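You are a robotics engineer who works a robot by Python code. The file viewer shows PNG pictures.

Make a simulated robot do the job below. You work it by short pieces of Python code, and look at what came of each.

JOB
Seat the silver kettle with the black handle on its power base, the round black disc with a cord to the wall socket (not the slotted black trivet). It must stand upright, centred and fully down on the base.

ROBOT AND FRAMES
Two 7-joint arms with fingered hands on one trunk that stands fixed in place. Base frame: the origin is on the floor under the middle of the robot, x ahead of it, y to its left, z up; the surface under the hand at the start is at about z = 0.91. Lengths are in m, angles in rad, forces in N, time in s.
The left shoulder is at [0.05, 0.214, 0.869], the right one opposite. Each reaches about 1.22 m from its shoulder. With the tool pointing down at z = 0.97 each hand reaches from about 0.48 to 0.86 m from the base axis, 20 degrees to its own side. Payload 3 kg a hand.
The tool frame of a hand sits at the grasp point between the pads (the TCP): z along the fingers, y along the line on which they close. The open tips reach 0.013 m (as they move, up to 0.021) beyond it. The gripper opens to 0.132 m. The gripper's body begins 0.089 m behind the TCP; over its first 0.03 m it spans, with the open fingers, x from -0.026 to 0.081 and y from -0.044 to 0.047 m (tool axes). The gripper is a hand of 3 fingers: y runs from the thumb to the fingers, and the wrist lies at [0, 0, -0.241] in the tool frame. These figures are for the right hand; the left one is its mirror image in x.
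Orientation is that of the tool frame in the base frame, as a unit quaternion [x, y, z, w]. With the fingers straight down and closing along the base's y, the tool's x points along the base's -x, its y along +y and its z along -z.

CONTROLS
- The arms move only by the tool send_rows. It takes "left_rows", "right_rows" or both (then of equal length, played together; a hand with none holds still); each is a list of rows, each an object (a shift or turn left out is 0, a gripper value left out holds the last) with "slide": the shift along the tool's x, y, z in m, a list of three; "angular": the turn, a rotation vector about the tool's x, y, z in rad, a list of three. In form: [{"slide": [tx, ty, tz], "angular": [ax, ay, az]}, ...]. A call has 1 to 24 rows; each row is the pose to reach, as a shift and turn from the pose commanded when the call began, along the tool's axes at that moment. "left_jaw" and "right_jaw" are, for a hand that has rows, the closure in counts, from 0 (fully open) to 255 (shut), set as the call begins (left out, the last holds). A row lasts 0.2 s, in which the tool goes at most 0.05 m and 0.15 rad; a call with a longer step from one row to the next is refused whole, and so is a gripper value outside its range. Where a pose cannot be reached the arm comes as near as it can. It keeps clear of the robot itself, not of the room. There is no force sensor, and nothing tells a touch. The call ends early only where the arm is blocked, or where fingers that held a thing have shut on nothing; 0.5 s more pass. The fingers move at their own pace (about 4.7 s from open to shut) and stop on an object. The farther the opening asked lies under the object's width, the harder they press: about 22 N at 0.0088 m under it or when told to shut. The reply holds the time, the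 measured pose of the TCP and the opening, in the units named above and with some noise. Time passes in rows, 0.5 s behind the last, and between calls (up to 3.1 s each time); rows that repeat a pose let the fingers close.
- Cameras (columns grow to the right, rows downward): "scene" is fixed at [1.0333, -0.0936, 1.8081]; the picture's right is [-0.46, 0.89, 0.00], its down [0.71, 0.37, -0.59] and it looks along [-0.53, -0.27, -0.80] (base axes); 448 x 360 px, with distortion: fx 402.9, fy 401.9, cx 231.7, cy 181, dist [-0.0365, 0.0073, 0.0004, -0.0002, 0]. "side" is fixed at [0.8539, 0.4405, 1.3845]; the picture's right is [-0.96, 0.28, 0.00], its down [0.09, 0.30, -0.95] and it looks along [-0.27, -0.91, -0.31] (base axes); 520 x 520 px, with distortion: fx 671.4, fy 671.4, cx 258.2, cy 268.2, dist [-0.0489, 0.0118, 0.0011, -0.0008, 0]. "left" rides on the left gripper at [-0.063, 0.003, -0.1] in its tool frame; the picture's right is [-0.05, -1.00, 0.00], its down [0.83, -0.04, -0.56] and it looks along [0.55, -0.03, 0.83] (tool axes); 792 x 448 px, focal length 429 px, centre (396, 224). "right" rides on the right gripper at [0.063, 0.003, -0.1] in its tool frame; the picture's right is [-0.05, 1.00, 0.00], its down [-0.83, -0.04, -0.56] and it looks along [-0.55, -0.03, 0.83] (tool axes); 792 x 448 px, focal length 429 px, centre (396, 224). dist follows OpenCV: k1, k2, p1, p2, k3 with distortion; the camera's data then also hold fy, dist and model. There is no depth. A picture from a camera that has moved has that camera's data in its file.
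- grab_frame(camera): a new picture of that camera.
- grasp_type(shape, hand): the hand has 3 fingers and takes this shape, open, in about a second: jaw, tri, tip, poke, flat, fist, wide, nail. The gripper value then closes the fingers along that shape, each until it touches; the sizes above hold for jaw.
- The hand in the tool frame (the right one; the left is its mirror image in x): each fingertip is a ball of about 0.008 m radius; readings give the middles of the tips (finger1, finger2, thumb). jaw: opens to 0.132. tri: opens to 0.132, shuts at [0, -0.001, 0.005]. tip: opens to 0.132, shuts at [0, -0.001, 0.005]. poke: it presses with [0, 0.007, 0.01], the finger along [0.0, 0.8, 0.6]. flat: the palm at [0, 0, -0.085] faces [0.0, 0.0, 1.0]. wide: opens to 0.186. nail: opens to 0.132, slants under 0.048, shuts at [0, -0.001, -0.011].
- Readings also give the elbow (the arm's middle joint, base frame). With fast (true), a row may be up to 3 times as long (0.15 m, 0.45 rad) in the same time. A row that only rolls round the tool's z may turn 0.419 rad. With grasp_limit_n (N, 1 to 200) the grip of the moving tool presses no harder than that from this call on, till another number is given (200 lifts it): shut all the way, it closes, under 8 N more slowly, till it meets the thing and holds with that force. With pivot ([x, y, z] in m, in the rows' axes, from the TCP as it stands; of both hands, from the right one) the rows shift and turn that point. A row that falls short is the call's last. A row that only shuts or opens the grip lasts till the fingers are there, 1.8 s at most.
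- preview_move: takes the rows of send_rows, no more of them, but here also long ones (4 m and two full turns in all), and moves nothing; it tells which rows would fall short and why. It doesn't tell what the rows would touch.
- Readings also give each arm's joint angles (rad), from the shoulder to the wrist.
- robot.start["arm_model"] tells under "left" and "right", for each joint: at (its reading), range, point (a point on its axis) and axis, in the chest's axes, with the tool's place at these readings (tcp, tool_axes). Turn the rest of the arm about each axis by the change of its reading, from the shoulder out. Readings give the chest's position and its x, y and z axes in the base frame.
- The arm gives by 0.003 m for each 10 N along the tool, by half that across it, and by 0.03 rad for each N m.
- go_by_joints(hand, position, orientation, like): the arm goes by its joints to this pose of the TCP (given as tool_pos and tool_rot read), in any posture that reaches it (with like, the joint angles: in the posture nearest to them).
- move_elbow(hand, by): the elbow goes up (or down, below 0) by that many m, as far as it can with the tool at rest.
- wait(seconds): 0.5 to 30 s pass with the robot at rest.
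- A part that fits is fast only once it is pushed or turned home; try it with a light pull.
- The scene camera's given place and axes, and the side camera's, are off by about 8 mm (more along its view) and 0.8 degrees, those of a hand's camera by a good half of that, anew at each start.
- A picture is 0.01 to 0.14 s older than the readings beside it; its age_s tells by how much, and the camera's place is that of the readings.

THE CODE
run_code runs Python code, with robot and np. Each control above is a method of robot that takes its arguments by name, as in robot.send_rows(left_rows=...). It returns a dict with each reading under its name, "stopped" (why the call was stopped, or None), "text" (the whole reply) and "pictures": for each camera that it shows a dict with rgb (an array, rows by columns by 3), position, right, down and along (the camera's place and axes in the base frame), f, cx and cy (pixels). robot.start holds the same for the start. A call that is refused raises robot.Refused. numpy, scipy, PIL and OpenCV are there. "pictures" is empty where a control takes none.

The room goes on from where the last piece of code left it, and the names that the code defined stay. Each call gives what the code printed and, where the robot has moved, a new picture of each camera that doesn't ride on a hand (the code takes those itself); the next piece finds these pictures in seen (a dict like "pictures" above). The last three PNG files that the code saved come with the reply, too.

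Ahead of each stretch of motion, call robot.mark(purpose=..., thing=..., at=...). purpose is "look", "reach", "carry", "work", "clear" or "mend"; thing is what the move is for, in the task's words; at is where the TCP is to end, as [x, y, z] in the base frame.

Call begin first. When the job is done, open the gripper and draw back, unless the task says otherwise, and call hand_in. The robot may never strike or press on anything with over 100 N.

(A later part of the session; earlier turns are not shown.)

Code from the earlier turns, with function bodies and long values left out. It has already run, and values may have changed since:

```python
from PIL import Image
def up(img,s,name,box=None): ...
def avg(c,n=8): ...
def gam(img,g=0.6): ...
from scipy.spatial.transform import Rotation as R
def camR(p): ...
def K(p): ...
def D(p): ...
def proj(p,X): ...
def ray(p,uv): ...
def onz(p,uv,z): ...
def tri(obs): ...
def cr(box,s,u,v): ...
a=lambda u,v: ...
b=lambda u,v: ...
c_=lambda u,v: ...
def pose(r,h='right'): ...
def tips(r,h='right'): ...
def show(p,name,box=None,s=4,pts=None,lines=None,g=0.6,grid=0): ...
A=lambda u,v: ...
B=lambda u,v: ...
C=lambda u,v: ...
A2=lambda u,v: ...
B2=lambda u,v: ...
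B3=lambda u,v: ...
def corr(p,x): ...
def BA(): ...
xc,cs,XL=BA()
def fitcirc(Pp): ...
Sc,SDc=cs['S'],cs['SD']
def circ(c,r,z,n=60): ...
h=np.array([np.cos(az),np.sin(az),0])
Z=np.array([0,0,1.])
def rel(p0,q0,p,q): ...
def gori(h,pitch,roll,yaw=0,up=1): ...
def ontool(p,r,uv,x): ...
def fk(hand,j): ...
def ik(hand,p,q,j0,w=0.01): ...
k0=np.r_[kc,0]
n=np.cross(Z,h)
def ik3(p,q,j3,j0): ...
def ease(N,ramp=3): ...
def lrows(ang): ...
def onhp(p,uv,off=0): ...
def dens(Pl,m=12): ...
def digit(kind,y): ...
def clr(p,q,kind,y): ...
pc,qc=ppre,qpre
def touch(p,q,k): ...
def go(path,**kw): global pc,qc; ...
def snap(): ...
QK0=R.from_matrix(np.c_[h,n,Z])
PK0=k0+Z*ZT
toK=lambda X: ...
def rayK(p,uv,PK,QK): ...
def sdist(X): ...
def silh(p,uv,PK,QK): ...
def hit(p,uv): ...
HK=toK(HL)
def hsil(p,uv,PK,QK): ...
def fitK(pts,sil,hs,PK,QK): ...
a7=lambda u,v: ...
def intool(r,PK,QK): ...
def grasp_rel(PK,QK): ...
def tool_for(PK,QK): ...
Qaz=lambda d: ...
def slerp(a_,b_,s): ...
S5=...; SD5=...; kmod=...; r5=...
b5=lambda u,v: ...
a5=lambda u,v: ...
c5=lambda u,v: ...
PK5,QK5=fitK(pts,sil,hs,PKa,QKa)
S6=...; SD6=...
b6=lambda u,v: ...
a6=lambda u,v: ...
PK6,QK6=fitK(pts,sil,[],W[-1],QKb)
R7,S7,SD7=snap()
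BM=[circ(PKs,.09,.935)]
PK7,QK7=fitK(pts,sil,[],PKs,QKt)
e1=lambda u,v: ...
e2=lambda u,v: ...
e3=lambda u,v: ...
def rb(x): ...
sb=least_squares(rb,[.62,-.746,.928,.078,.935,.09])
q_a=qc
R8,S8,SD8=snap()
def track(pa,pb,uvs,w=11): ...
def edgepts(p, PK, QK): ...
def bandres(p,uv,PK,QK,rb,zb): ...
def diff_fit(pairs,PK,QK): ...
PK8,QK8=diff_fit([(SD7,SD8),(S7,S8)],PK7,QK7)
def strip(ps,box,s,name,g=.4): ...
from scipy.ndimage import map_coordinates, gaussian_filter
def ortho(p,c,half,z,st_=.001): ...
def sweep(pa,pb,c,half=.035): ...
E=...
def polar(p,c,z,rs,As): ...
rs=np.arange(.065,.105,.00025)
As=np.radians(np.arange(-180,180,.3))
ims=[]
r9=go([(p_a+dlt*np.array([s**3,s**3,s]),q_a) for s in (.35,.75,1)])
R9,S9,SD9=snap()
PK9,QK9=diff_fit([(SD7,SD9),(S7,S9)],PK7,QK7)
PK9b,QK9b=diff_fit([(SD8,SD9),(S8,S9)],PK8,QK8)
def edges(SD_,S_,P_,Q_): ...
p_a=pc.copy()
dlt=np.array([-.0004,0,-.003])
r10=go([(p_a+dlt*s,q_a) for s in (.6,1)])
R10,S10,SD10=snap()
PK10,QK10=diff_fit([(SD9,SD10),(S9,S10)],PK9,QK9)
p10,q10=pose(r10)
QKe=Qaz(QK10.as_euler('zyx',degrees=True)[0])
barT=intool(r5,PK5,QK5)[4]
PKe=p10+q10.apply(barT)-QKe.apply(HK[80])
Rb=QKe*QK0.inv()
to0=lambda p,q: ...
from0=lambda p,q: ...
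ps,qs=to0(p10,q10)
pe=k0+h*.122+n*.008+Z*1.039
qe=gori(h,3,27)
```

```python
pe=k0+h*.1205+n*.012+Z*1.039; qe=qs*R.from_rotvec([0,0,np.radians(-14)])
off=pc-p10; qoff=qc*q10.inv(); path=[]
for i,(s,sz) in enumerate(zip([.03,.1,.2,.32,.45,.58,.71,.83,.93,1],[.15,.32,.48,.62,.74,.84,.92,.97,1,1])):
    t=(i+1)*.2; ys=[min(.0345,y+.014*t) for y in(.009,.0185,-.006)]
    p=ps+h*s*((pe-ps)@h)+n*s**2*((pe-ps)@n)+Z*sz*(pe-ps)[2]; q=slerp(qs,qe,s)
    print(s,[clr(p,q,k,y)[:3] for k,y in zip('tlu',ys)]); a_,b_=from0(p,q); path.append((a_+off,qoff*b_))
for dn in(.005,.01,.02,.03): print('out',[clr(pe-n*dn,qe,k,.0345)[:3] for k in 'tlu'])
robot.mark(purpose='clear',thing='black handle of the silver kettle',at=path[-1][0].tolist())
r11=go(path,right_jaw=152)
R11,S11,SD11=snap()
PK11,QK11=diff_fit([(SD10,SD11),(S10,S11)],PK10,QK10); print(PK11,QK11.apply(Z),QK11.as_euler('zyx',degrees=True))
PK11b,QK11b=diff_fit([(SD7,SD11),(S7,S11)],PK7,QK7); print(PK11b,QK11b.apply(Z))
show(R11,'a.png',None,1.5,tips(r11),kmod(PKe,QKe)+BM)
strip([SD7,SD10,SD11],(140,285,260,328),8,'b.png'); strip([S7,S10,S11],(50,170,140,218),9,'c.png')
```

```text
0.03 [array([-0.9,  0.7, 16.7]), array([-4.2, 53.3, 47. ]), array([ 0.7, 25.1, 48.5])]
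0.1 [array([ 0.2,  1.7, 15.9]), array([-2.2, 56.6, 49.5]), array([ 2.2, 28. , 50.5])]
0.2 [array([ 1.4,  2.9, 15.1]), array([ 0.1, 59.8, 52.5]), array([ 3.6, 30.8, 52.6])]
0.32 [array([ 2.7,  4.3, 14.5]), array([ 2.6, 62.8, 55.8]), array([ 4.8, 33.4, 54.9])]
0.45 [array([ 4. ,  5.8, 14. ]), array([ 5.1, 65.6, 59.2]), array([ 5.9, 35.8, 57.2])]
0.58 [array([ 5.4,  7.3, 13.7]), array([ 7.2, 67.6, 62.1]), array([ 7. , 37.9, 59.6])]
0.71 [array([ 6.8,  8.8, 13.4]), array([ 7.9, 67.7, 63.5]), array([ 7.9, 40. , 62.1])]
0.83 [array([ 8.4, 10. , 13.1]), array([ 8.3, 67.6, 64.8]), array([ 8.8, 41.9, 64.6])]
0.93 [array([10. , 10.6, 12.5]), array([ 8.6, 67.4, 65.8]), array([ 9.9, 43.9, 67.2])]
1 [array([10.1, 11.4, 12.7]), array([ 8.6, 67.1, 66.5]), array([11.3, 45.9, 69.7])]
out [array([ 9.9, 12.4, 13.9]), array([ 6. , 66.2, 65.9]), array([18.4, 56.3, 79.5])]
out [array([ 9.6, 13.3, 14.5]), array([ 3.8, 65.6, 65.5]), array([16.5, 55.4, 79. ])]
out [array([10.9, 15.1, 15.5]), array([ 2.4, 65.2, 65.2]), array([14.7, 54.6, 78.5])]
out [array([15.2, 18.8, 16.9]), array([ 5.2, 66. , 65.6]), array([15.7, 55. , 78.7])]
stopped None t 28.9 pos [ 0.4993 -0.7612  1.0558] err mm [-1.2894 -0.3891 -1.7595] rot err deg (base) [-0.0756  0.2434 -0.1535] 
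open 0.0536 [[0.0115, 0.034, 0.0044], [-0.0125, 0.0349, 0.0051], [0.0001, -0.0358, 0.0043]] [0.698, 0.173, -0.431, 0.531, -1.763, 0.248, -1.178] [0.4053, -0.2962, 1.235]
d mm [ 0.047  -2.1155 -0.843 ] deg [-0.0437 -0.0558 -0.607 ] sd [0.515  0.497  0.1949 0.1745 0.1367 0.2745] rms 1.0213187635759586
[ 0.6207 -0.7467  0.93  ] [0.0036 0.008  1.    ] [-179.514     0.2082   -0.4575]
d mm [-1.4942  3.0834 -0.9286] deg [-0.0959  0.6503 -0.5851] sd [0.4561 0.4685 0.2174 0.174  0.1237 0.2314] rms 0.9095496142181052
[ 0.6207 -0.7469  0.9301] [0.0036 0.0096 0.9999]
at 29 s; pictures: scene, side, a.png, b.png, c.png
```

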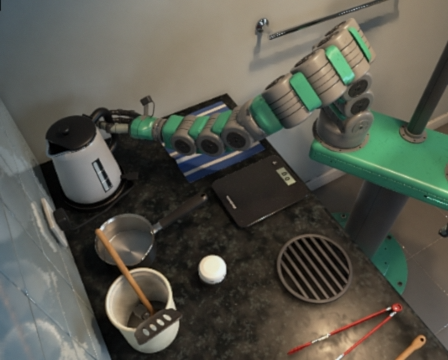

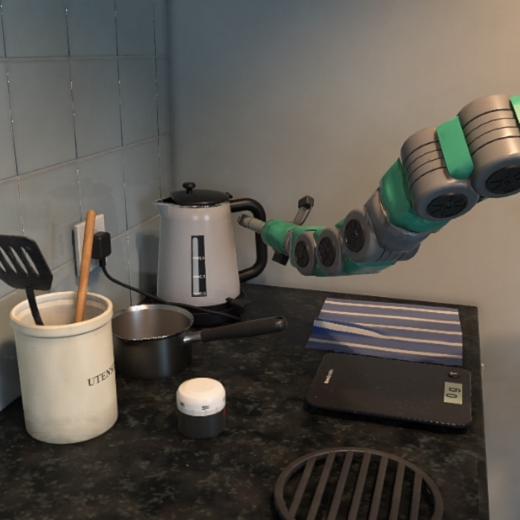

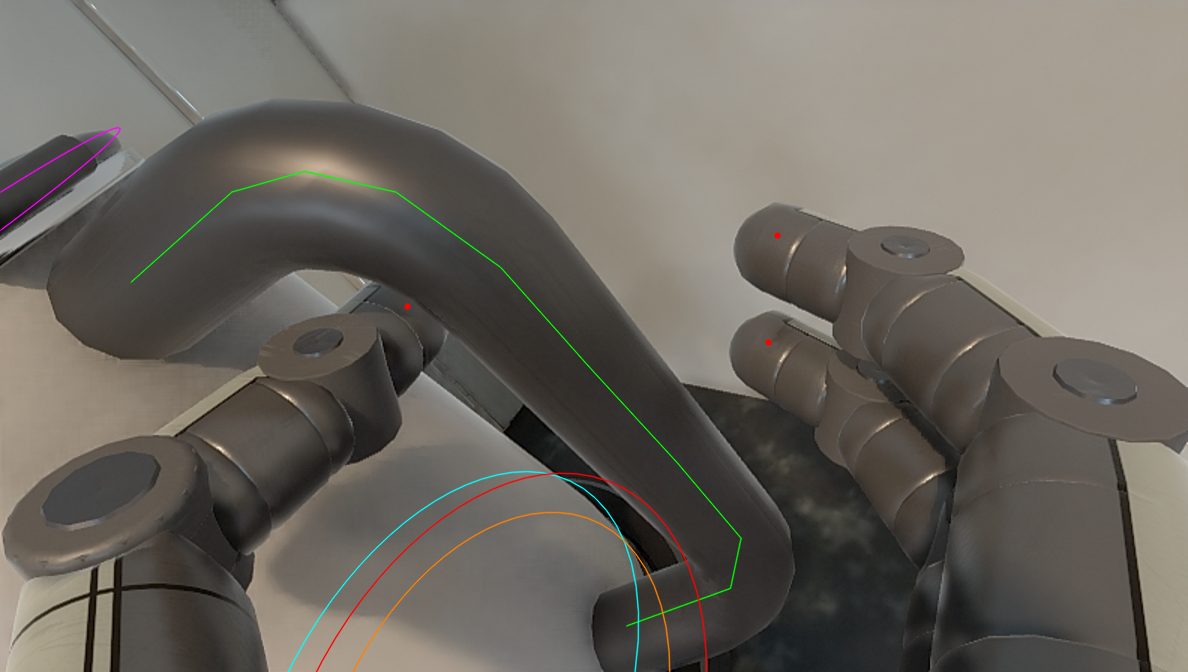

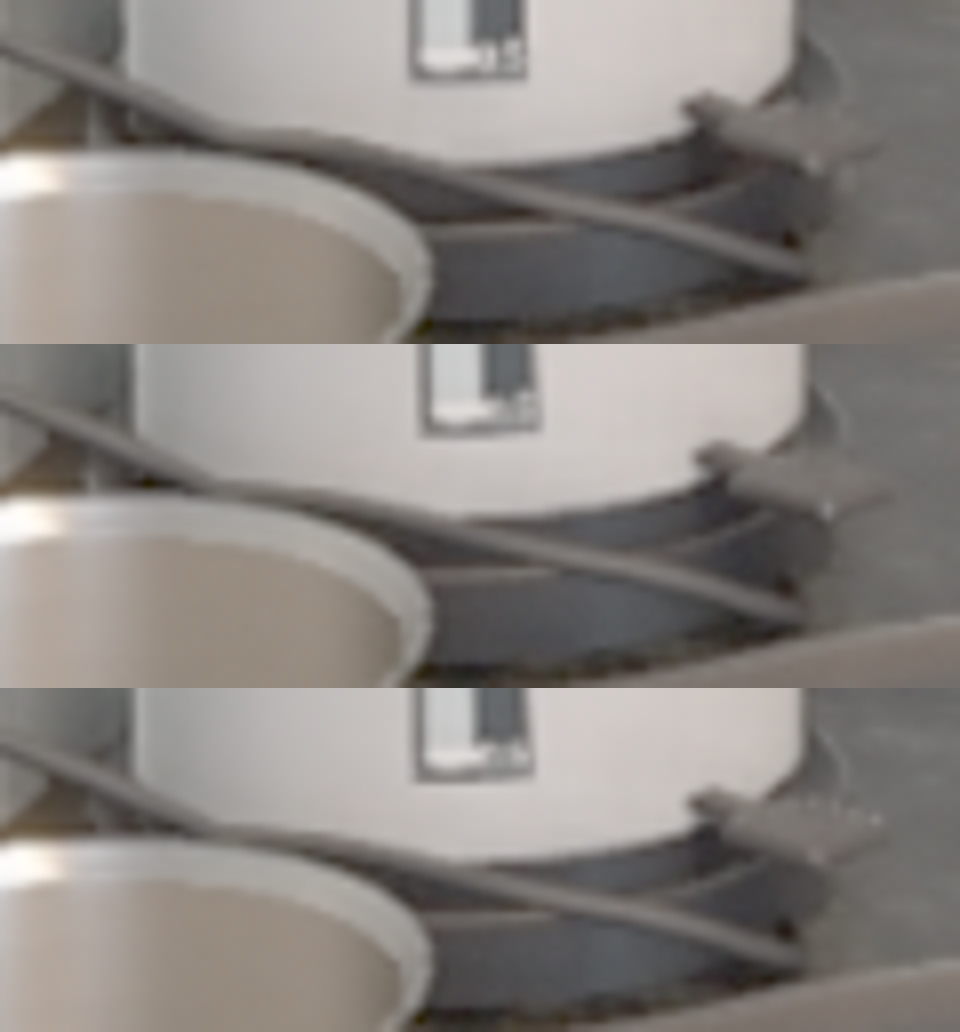

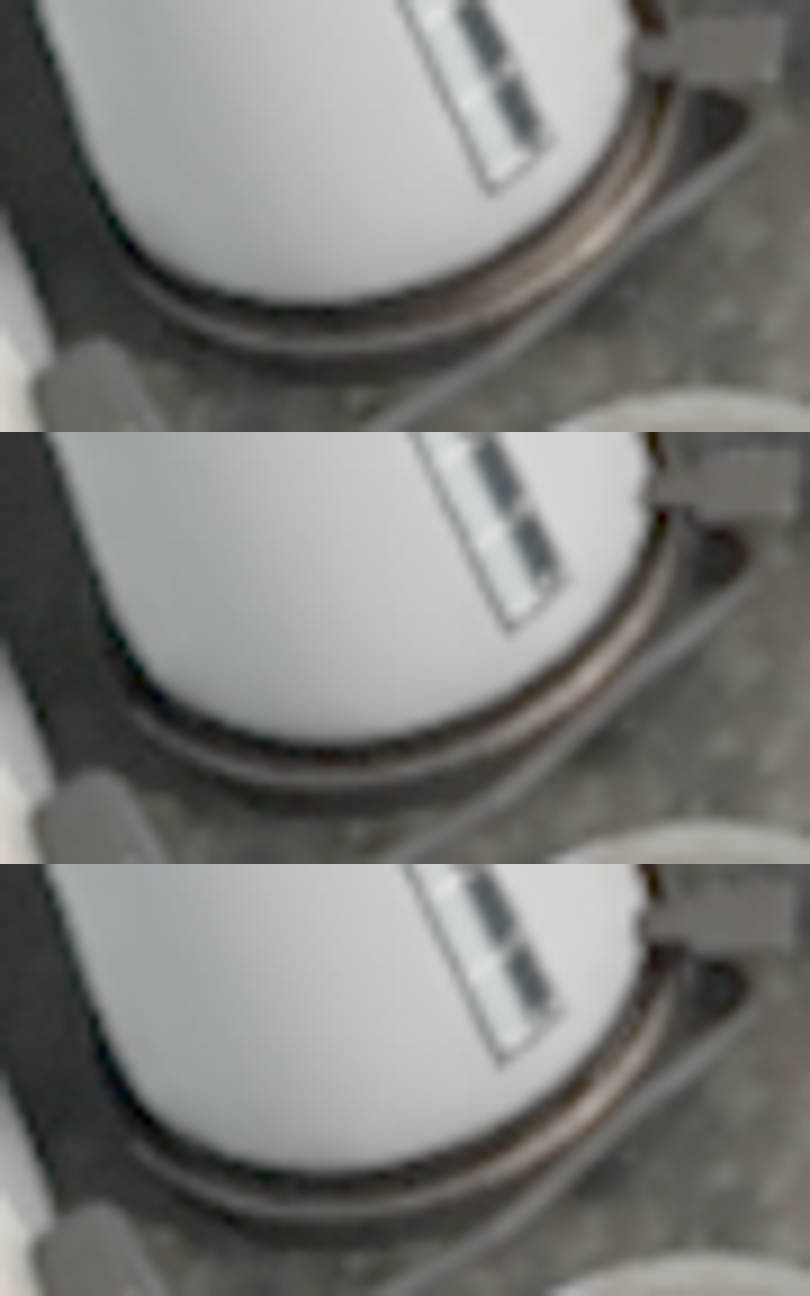

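```python
path=[]
for i,s in enumerate(ease(11,3)):
    dn=.115*s; p=pe-n*dn+h*.13*dn+Z*.04*max(0,(s-.35)/.65)**1.5; y=.0355+.014*.2*(i+1)
    print(round(s,2),[clr(p,qe,k,y)[:3] for k in 'tlu']); a_,b_=from0(p,qe); path.append((a_+off,qoff*b_))
pv=robot.preview_move(right_rows=[rel(pc,qc,*x) for x in path]); print(pv['text'])
if pv['text'].startswith('every row'):
    robot.mark(purpose='clear',thing='silver kettle',at=path[-1][0].tolist())
    r12=go(path,right_jaw=0)
    R12,S12,SD12=snap()
    PK12,QK12=diff_fit([(SD11,SD12),(S11,S12)],PK11,QK11); print(PK12,QK12.apply(Z))
    show(R12,'a.png',None,2,None,None,g=.42)
    show(SD12,'b.png',(120,130,330,340),5,None,None,g=.5)
    im=np.hstack([gam(Sc['f32']),gam(S12['f32'])]); up(im,1.8,'c.png')
```

```text
0.03 [array([11.9, 10.6, 11.8]), array([10. , 69.9, 69.7]), array([22.4, 60.5, 83.2])]
0.09 [array([12.8, 10.7, 11. ]), array([10.4, 71.9, 72.3]), array([23.1, 62.6, 85.8])]
0.19 [array([15.4, 11.9, 10.8]), array([13.1, 74.7, 75.8]), array([25.4, 65.5, 89. ])]
0.31 [array([22.6, 18.5, 13.5]), array([20.7, 79.6, 80.7]), array([31.3, 70.6, 93.6])]
0.44 [array([32.6, 27.8, 18.7]), array([31.5, 84.7, 86.9]), array([40.5, 76.4, 99.6])]
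0.56 [array([44. , 38.2, 26.2]), array([44.1, 89.1, 94.7]), array([ 51.7,  82.1, 106.9])]
0.69 [array([57. , 50.5, 35.6]), array([ 57.6,  94.2, 103.5]), array([ 64.2,  88.7, 115.4])]
0.81 [array([71.5, 64.5, 46.5]), array([ 71.6, 100.4, 113.4]), array([ 77.3,  96.6, 124.8])]
0.91 [array([83.6, 76.1, 55.1]), array([ 82.6, 106.3, 121.8]), array([ 87.9, 103.9, 132.9])]
0.97 [array([92.6, 84.4, 60.7]), array([ 90.3, 111.3, 128.3]), array([ 95.4, 109.8, 139.2])]
1.0 [array([97.8, 89. , 62.7]), array([ 94.8, 114.8, 132.5]), array([ 99.9, 113.7, 143.4])]
every row is in reach
right fingertips at the last pose, as now bent (base frame): [[0.449, -0.657, 1.091], [0.459, -0.654, 1.069], [0.515, -0.645, 1.113]]
stopped None t 31.6 pos [ 0.4824 -0.6467  1.0956] err mm [-1.0477 -0.5829 -1.9595] rot err deg (base) [-0.0756  0.2434 -0.1535] 
open 0.1315 [[0.0119, 0.0742, 0.0052], [-0.0118, 0.074, 0.0054], [-0.0002, -0.0749, 0.0043]] [0.353, 0.117, -0.391, 0.595, -1.559, 0.255, -1.309] [0.367, -0.1897, 1.2757]
d mm [1.7985 0.5794 0.1465] deg [ 0.0061 -0.029  -0.6197] sd [0.4413 0.462  0.1874 0.1624 0.1166 0.2418] rms 0.6663567064738001
[ 0.6225 -0.7461  0.9302] [0.0032 0.0078 1.    ]
at 32 s; pictures: scene, side, a.png, b.png, c.png
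```

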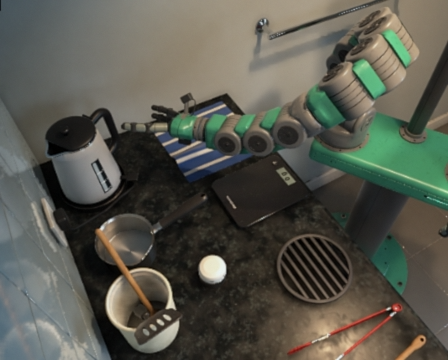

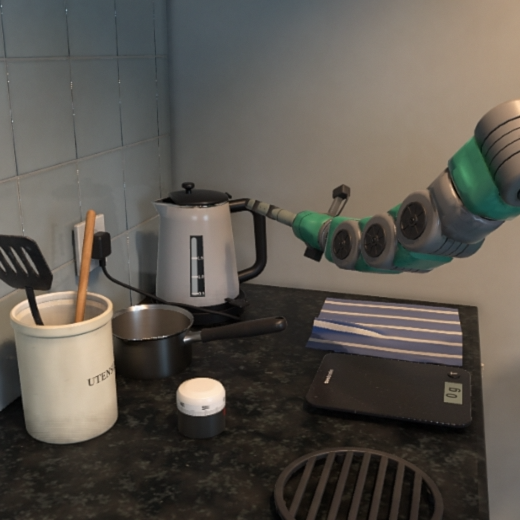

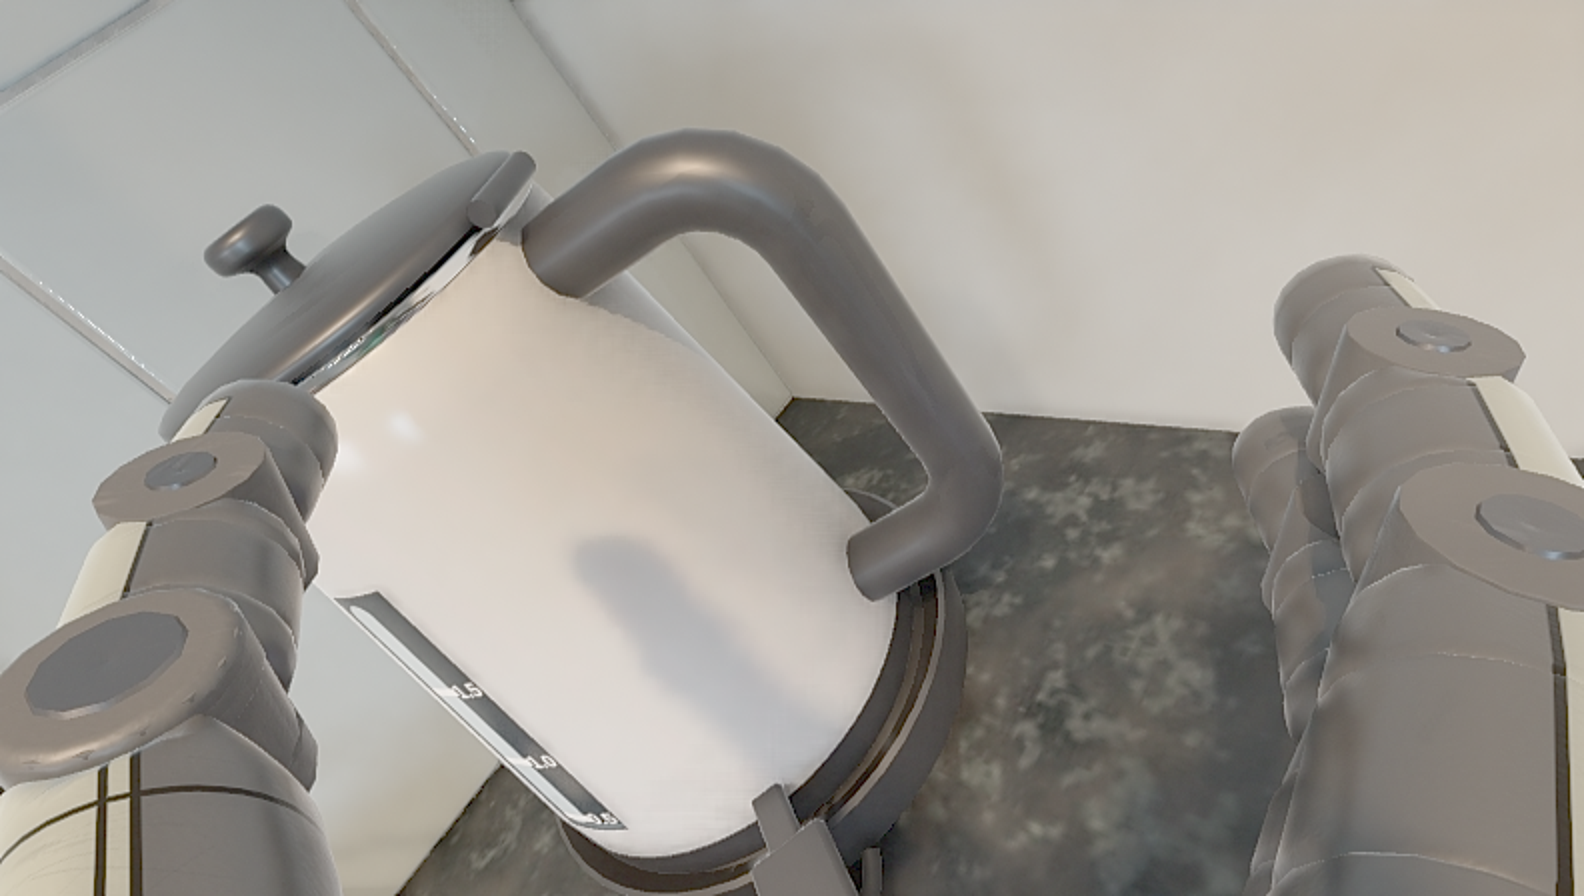

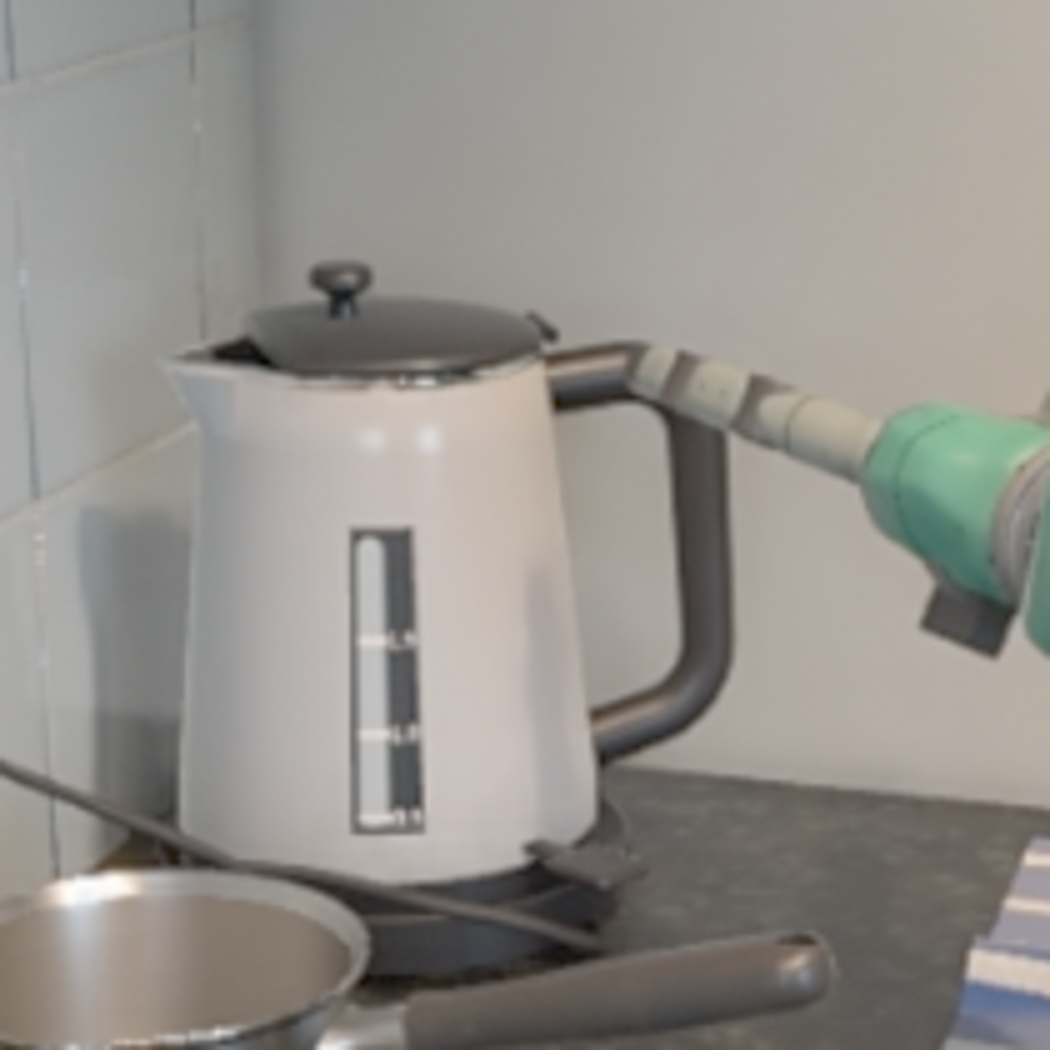

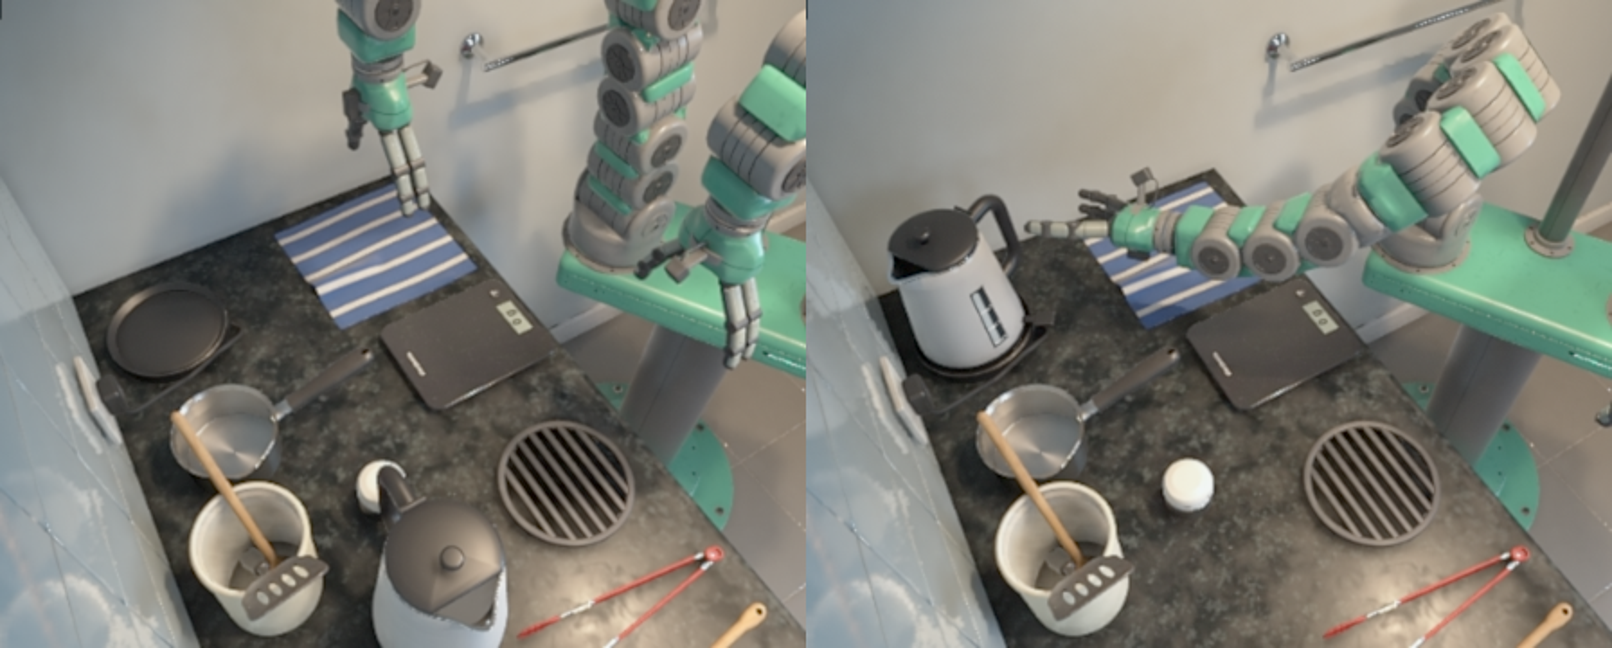

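```python
r13=robot.wait(seconds=2)
R13,S13,SD13=snap()
PK13,QK13=diff_fit([(SD12,SD13),(S12,S13)],PK12,QK12)
print('hand cam flow',track(R12,R13,[C(480,212),C(376,592),C(625,828),C(778,785),C(792,398)],15).round(2).tolist())
box=(260,225,510,448)
show(R13,'a.png',box,5,None,None,g=.38)
show(R13,'b.png',box,5,None,[circ(sb.x[:2],.0897,.9344),circ(sb.x[:2],.0788,.9271),circ(sb.x[:2],.0805,.929+.0174)],g=.38)
strip([SDc,SD11,SD13],(140,285,260,328),8,'c.png')
```

```text
d mm [0.0288 0.0048 0.002 ] deg [ 0.0006 -0.0076  0.0137] sd [0.356  0.4357 0.1663 0.1468 0.101  0.1785] rms 0.03378193578508017
hand cam flow [[-0.14000000059604645, -0.7200000286102295], [-0.41999998688697815, -0.5400000214576721], [-0.18000000715255737, -0.10999999940395355], [-0.14000000059604645, -0.3499999940395355], [-0.25999999046325684, -0.38999998569488525]]
at 34 s; pictures: scene, side, a.png, b.png, c.png
```

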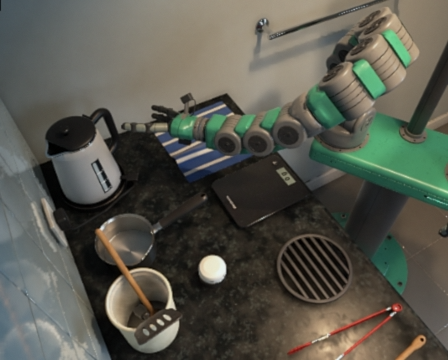

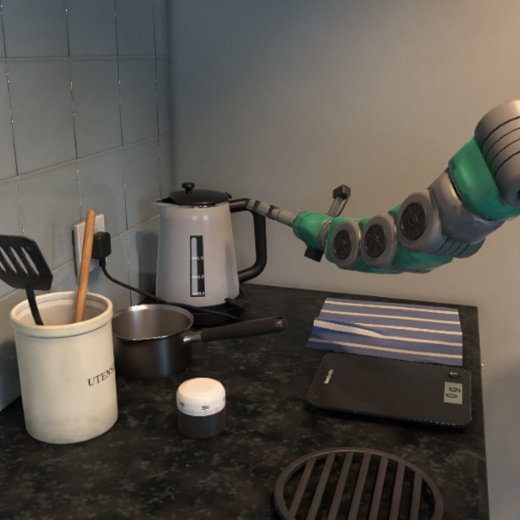

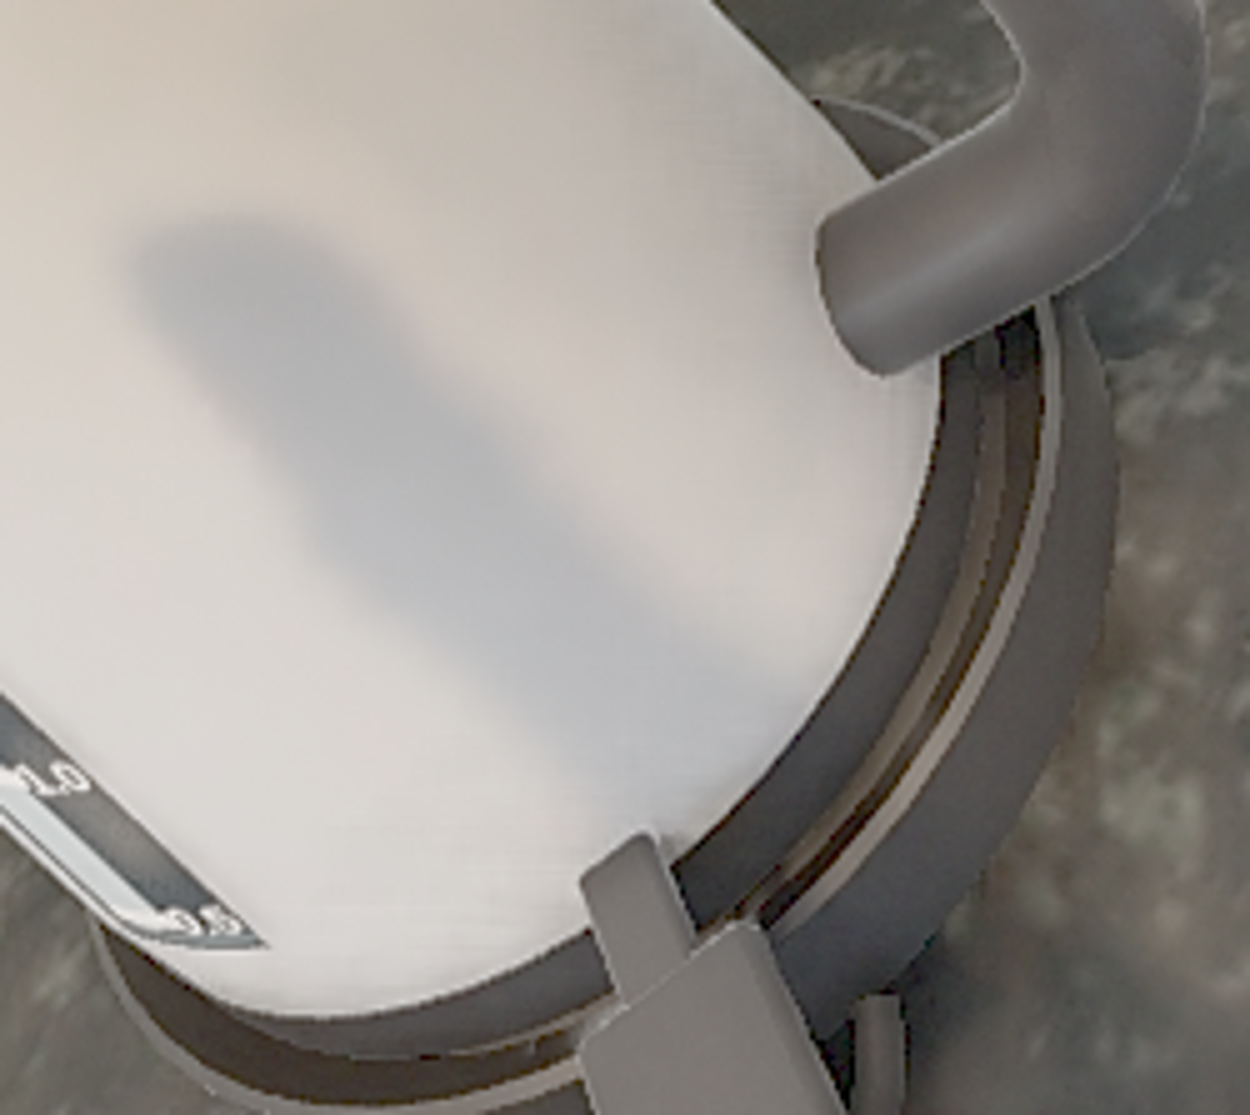

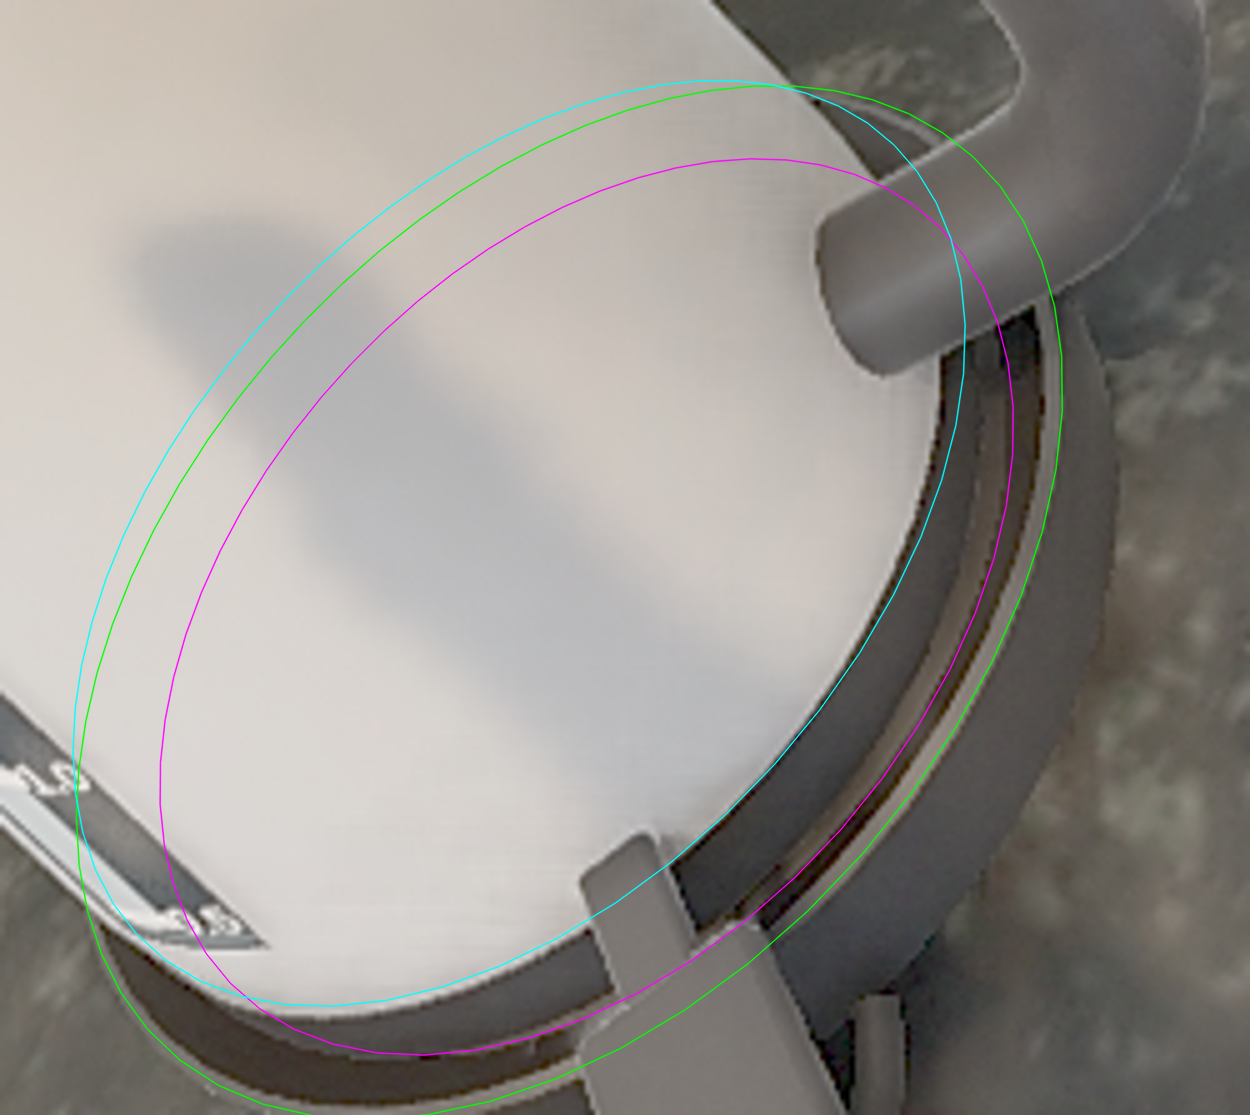

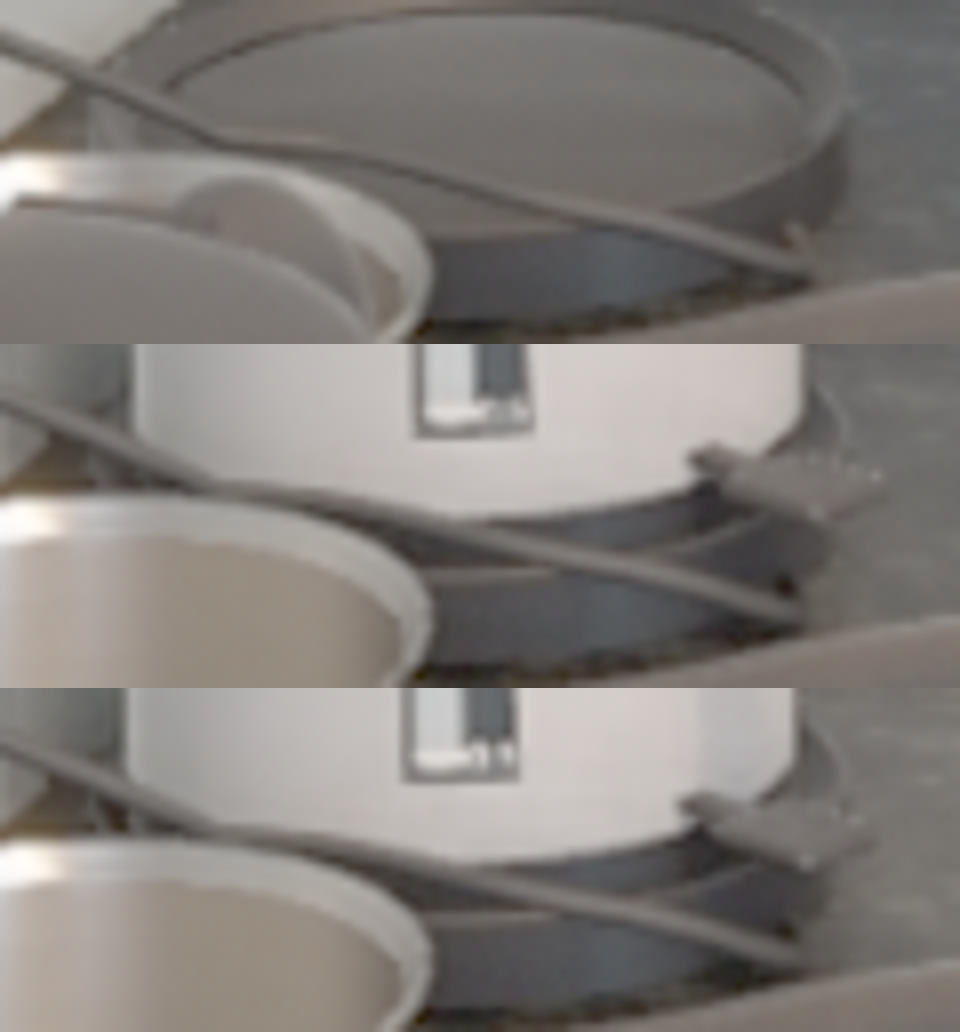

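```python
F=lambda u,v:cr((260,225),5,u,v)
rimP=[F(*u) for u in [(850,101),(900,114),(938,138),(1052,310),(1060,400),(1045,510),(1003,630),(935,755),(850,865),(780,930),(570,1074),(480,1102),(260,1108),(180,1072),(120,1005),(92,935)]]
whP=[F(*u) for u in [(941,380),(932,460),(900,560),(845,665),(770,768),(680,857),(580,932),(480,984),(380,1012),(300,1017),(230,1005)]]
ftP=[F(*u) for u in [(981,400),(975,490),(945,595),(890,705),(820,800),(740,885),(600,993),(500,1036),(420,1056)]]
flP=[F(*u) for u in [(1003,380),(1003,470),(975,590),(920,705),(845,808),(770,888),(590,1012),(520,1040)]]
for nm,Pp,zs in(('rim',rimP,[.9344]),('white',whP,[.944,.946]),('foot',ftP,[.929]),('floor edge',flP,[.929])):
    for z in zs: print(nm,z,fitcirc(onz(R13,Pp,z)))
print('side/scene offset mm',(PK13[:2]-sb.x[:2])*1e3,'tilt deg',np.degrees(np.arccos(QK13.apply(Z)[2])))
```

```text
rim 0.9344 (array([ 0.6211, -0.7456]), np.float64(0.08952261928056274), np.float64(0.00034460951361929814))
white 0.944 (array([ 0.623 , -0.7439]), np.float64(0.07846227265839925), np.float64(9.386525430231237e-05))
white 0.946 (array([ 0.6213, -0.7421]), np.float64(0.07772422218905636), np.float64(9.298231664777668e-05))
foot 0.929 (array([ 0.6279, -0.7486]), np.float64(0.08217802239633898), np.float64(0.00021745149010827692))
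floor edge 0.929 (array([ 0.622 , -0.7462]), np.float64(0.08003179444490637), np.float64(0.0001574024737037319))
side/scene offset mm [1.98   0.0525] tilt deg 0.48215924615379285
at 34 s; pictures: none, as the robot has not moved
```

Request:
hand_in()

```text
Handed in.
```

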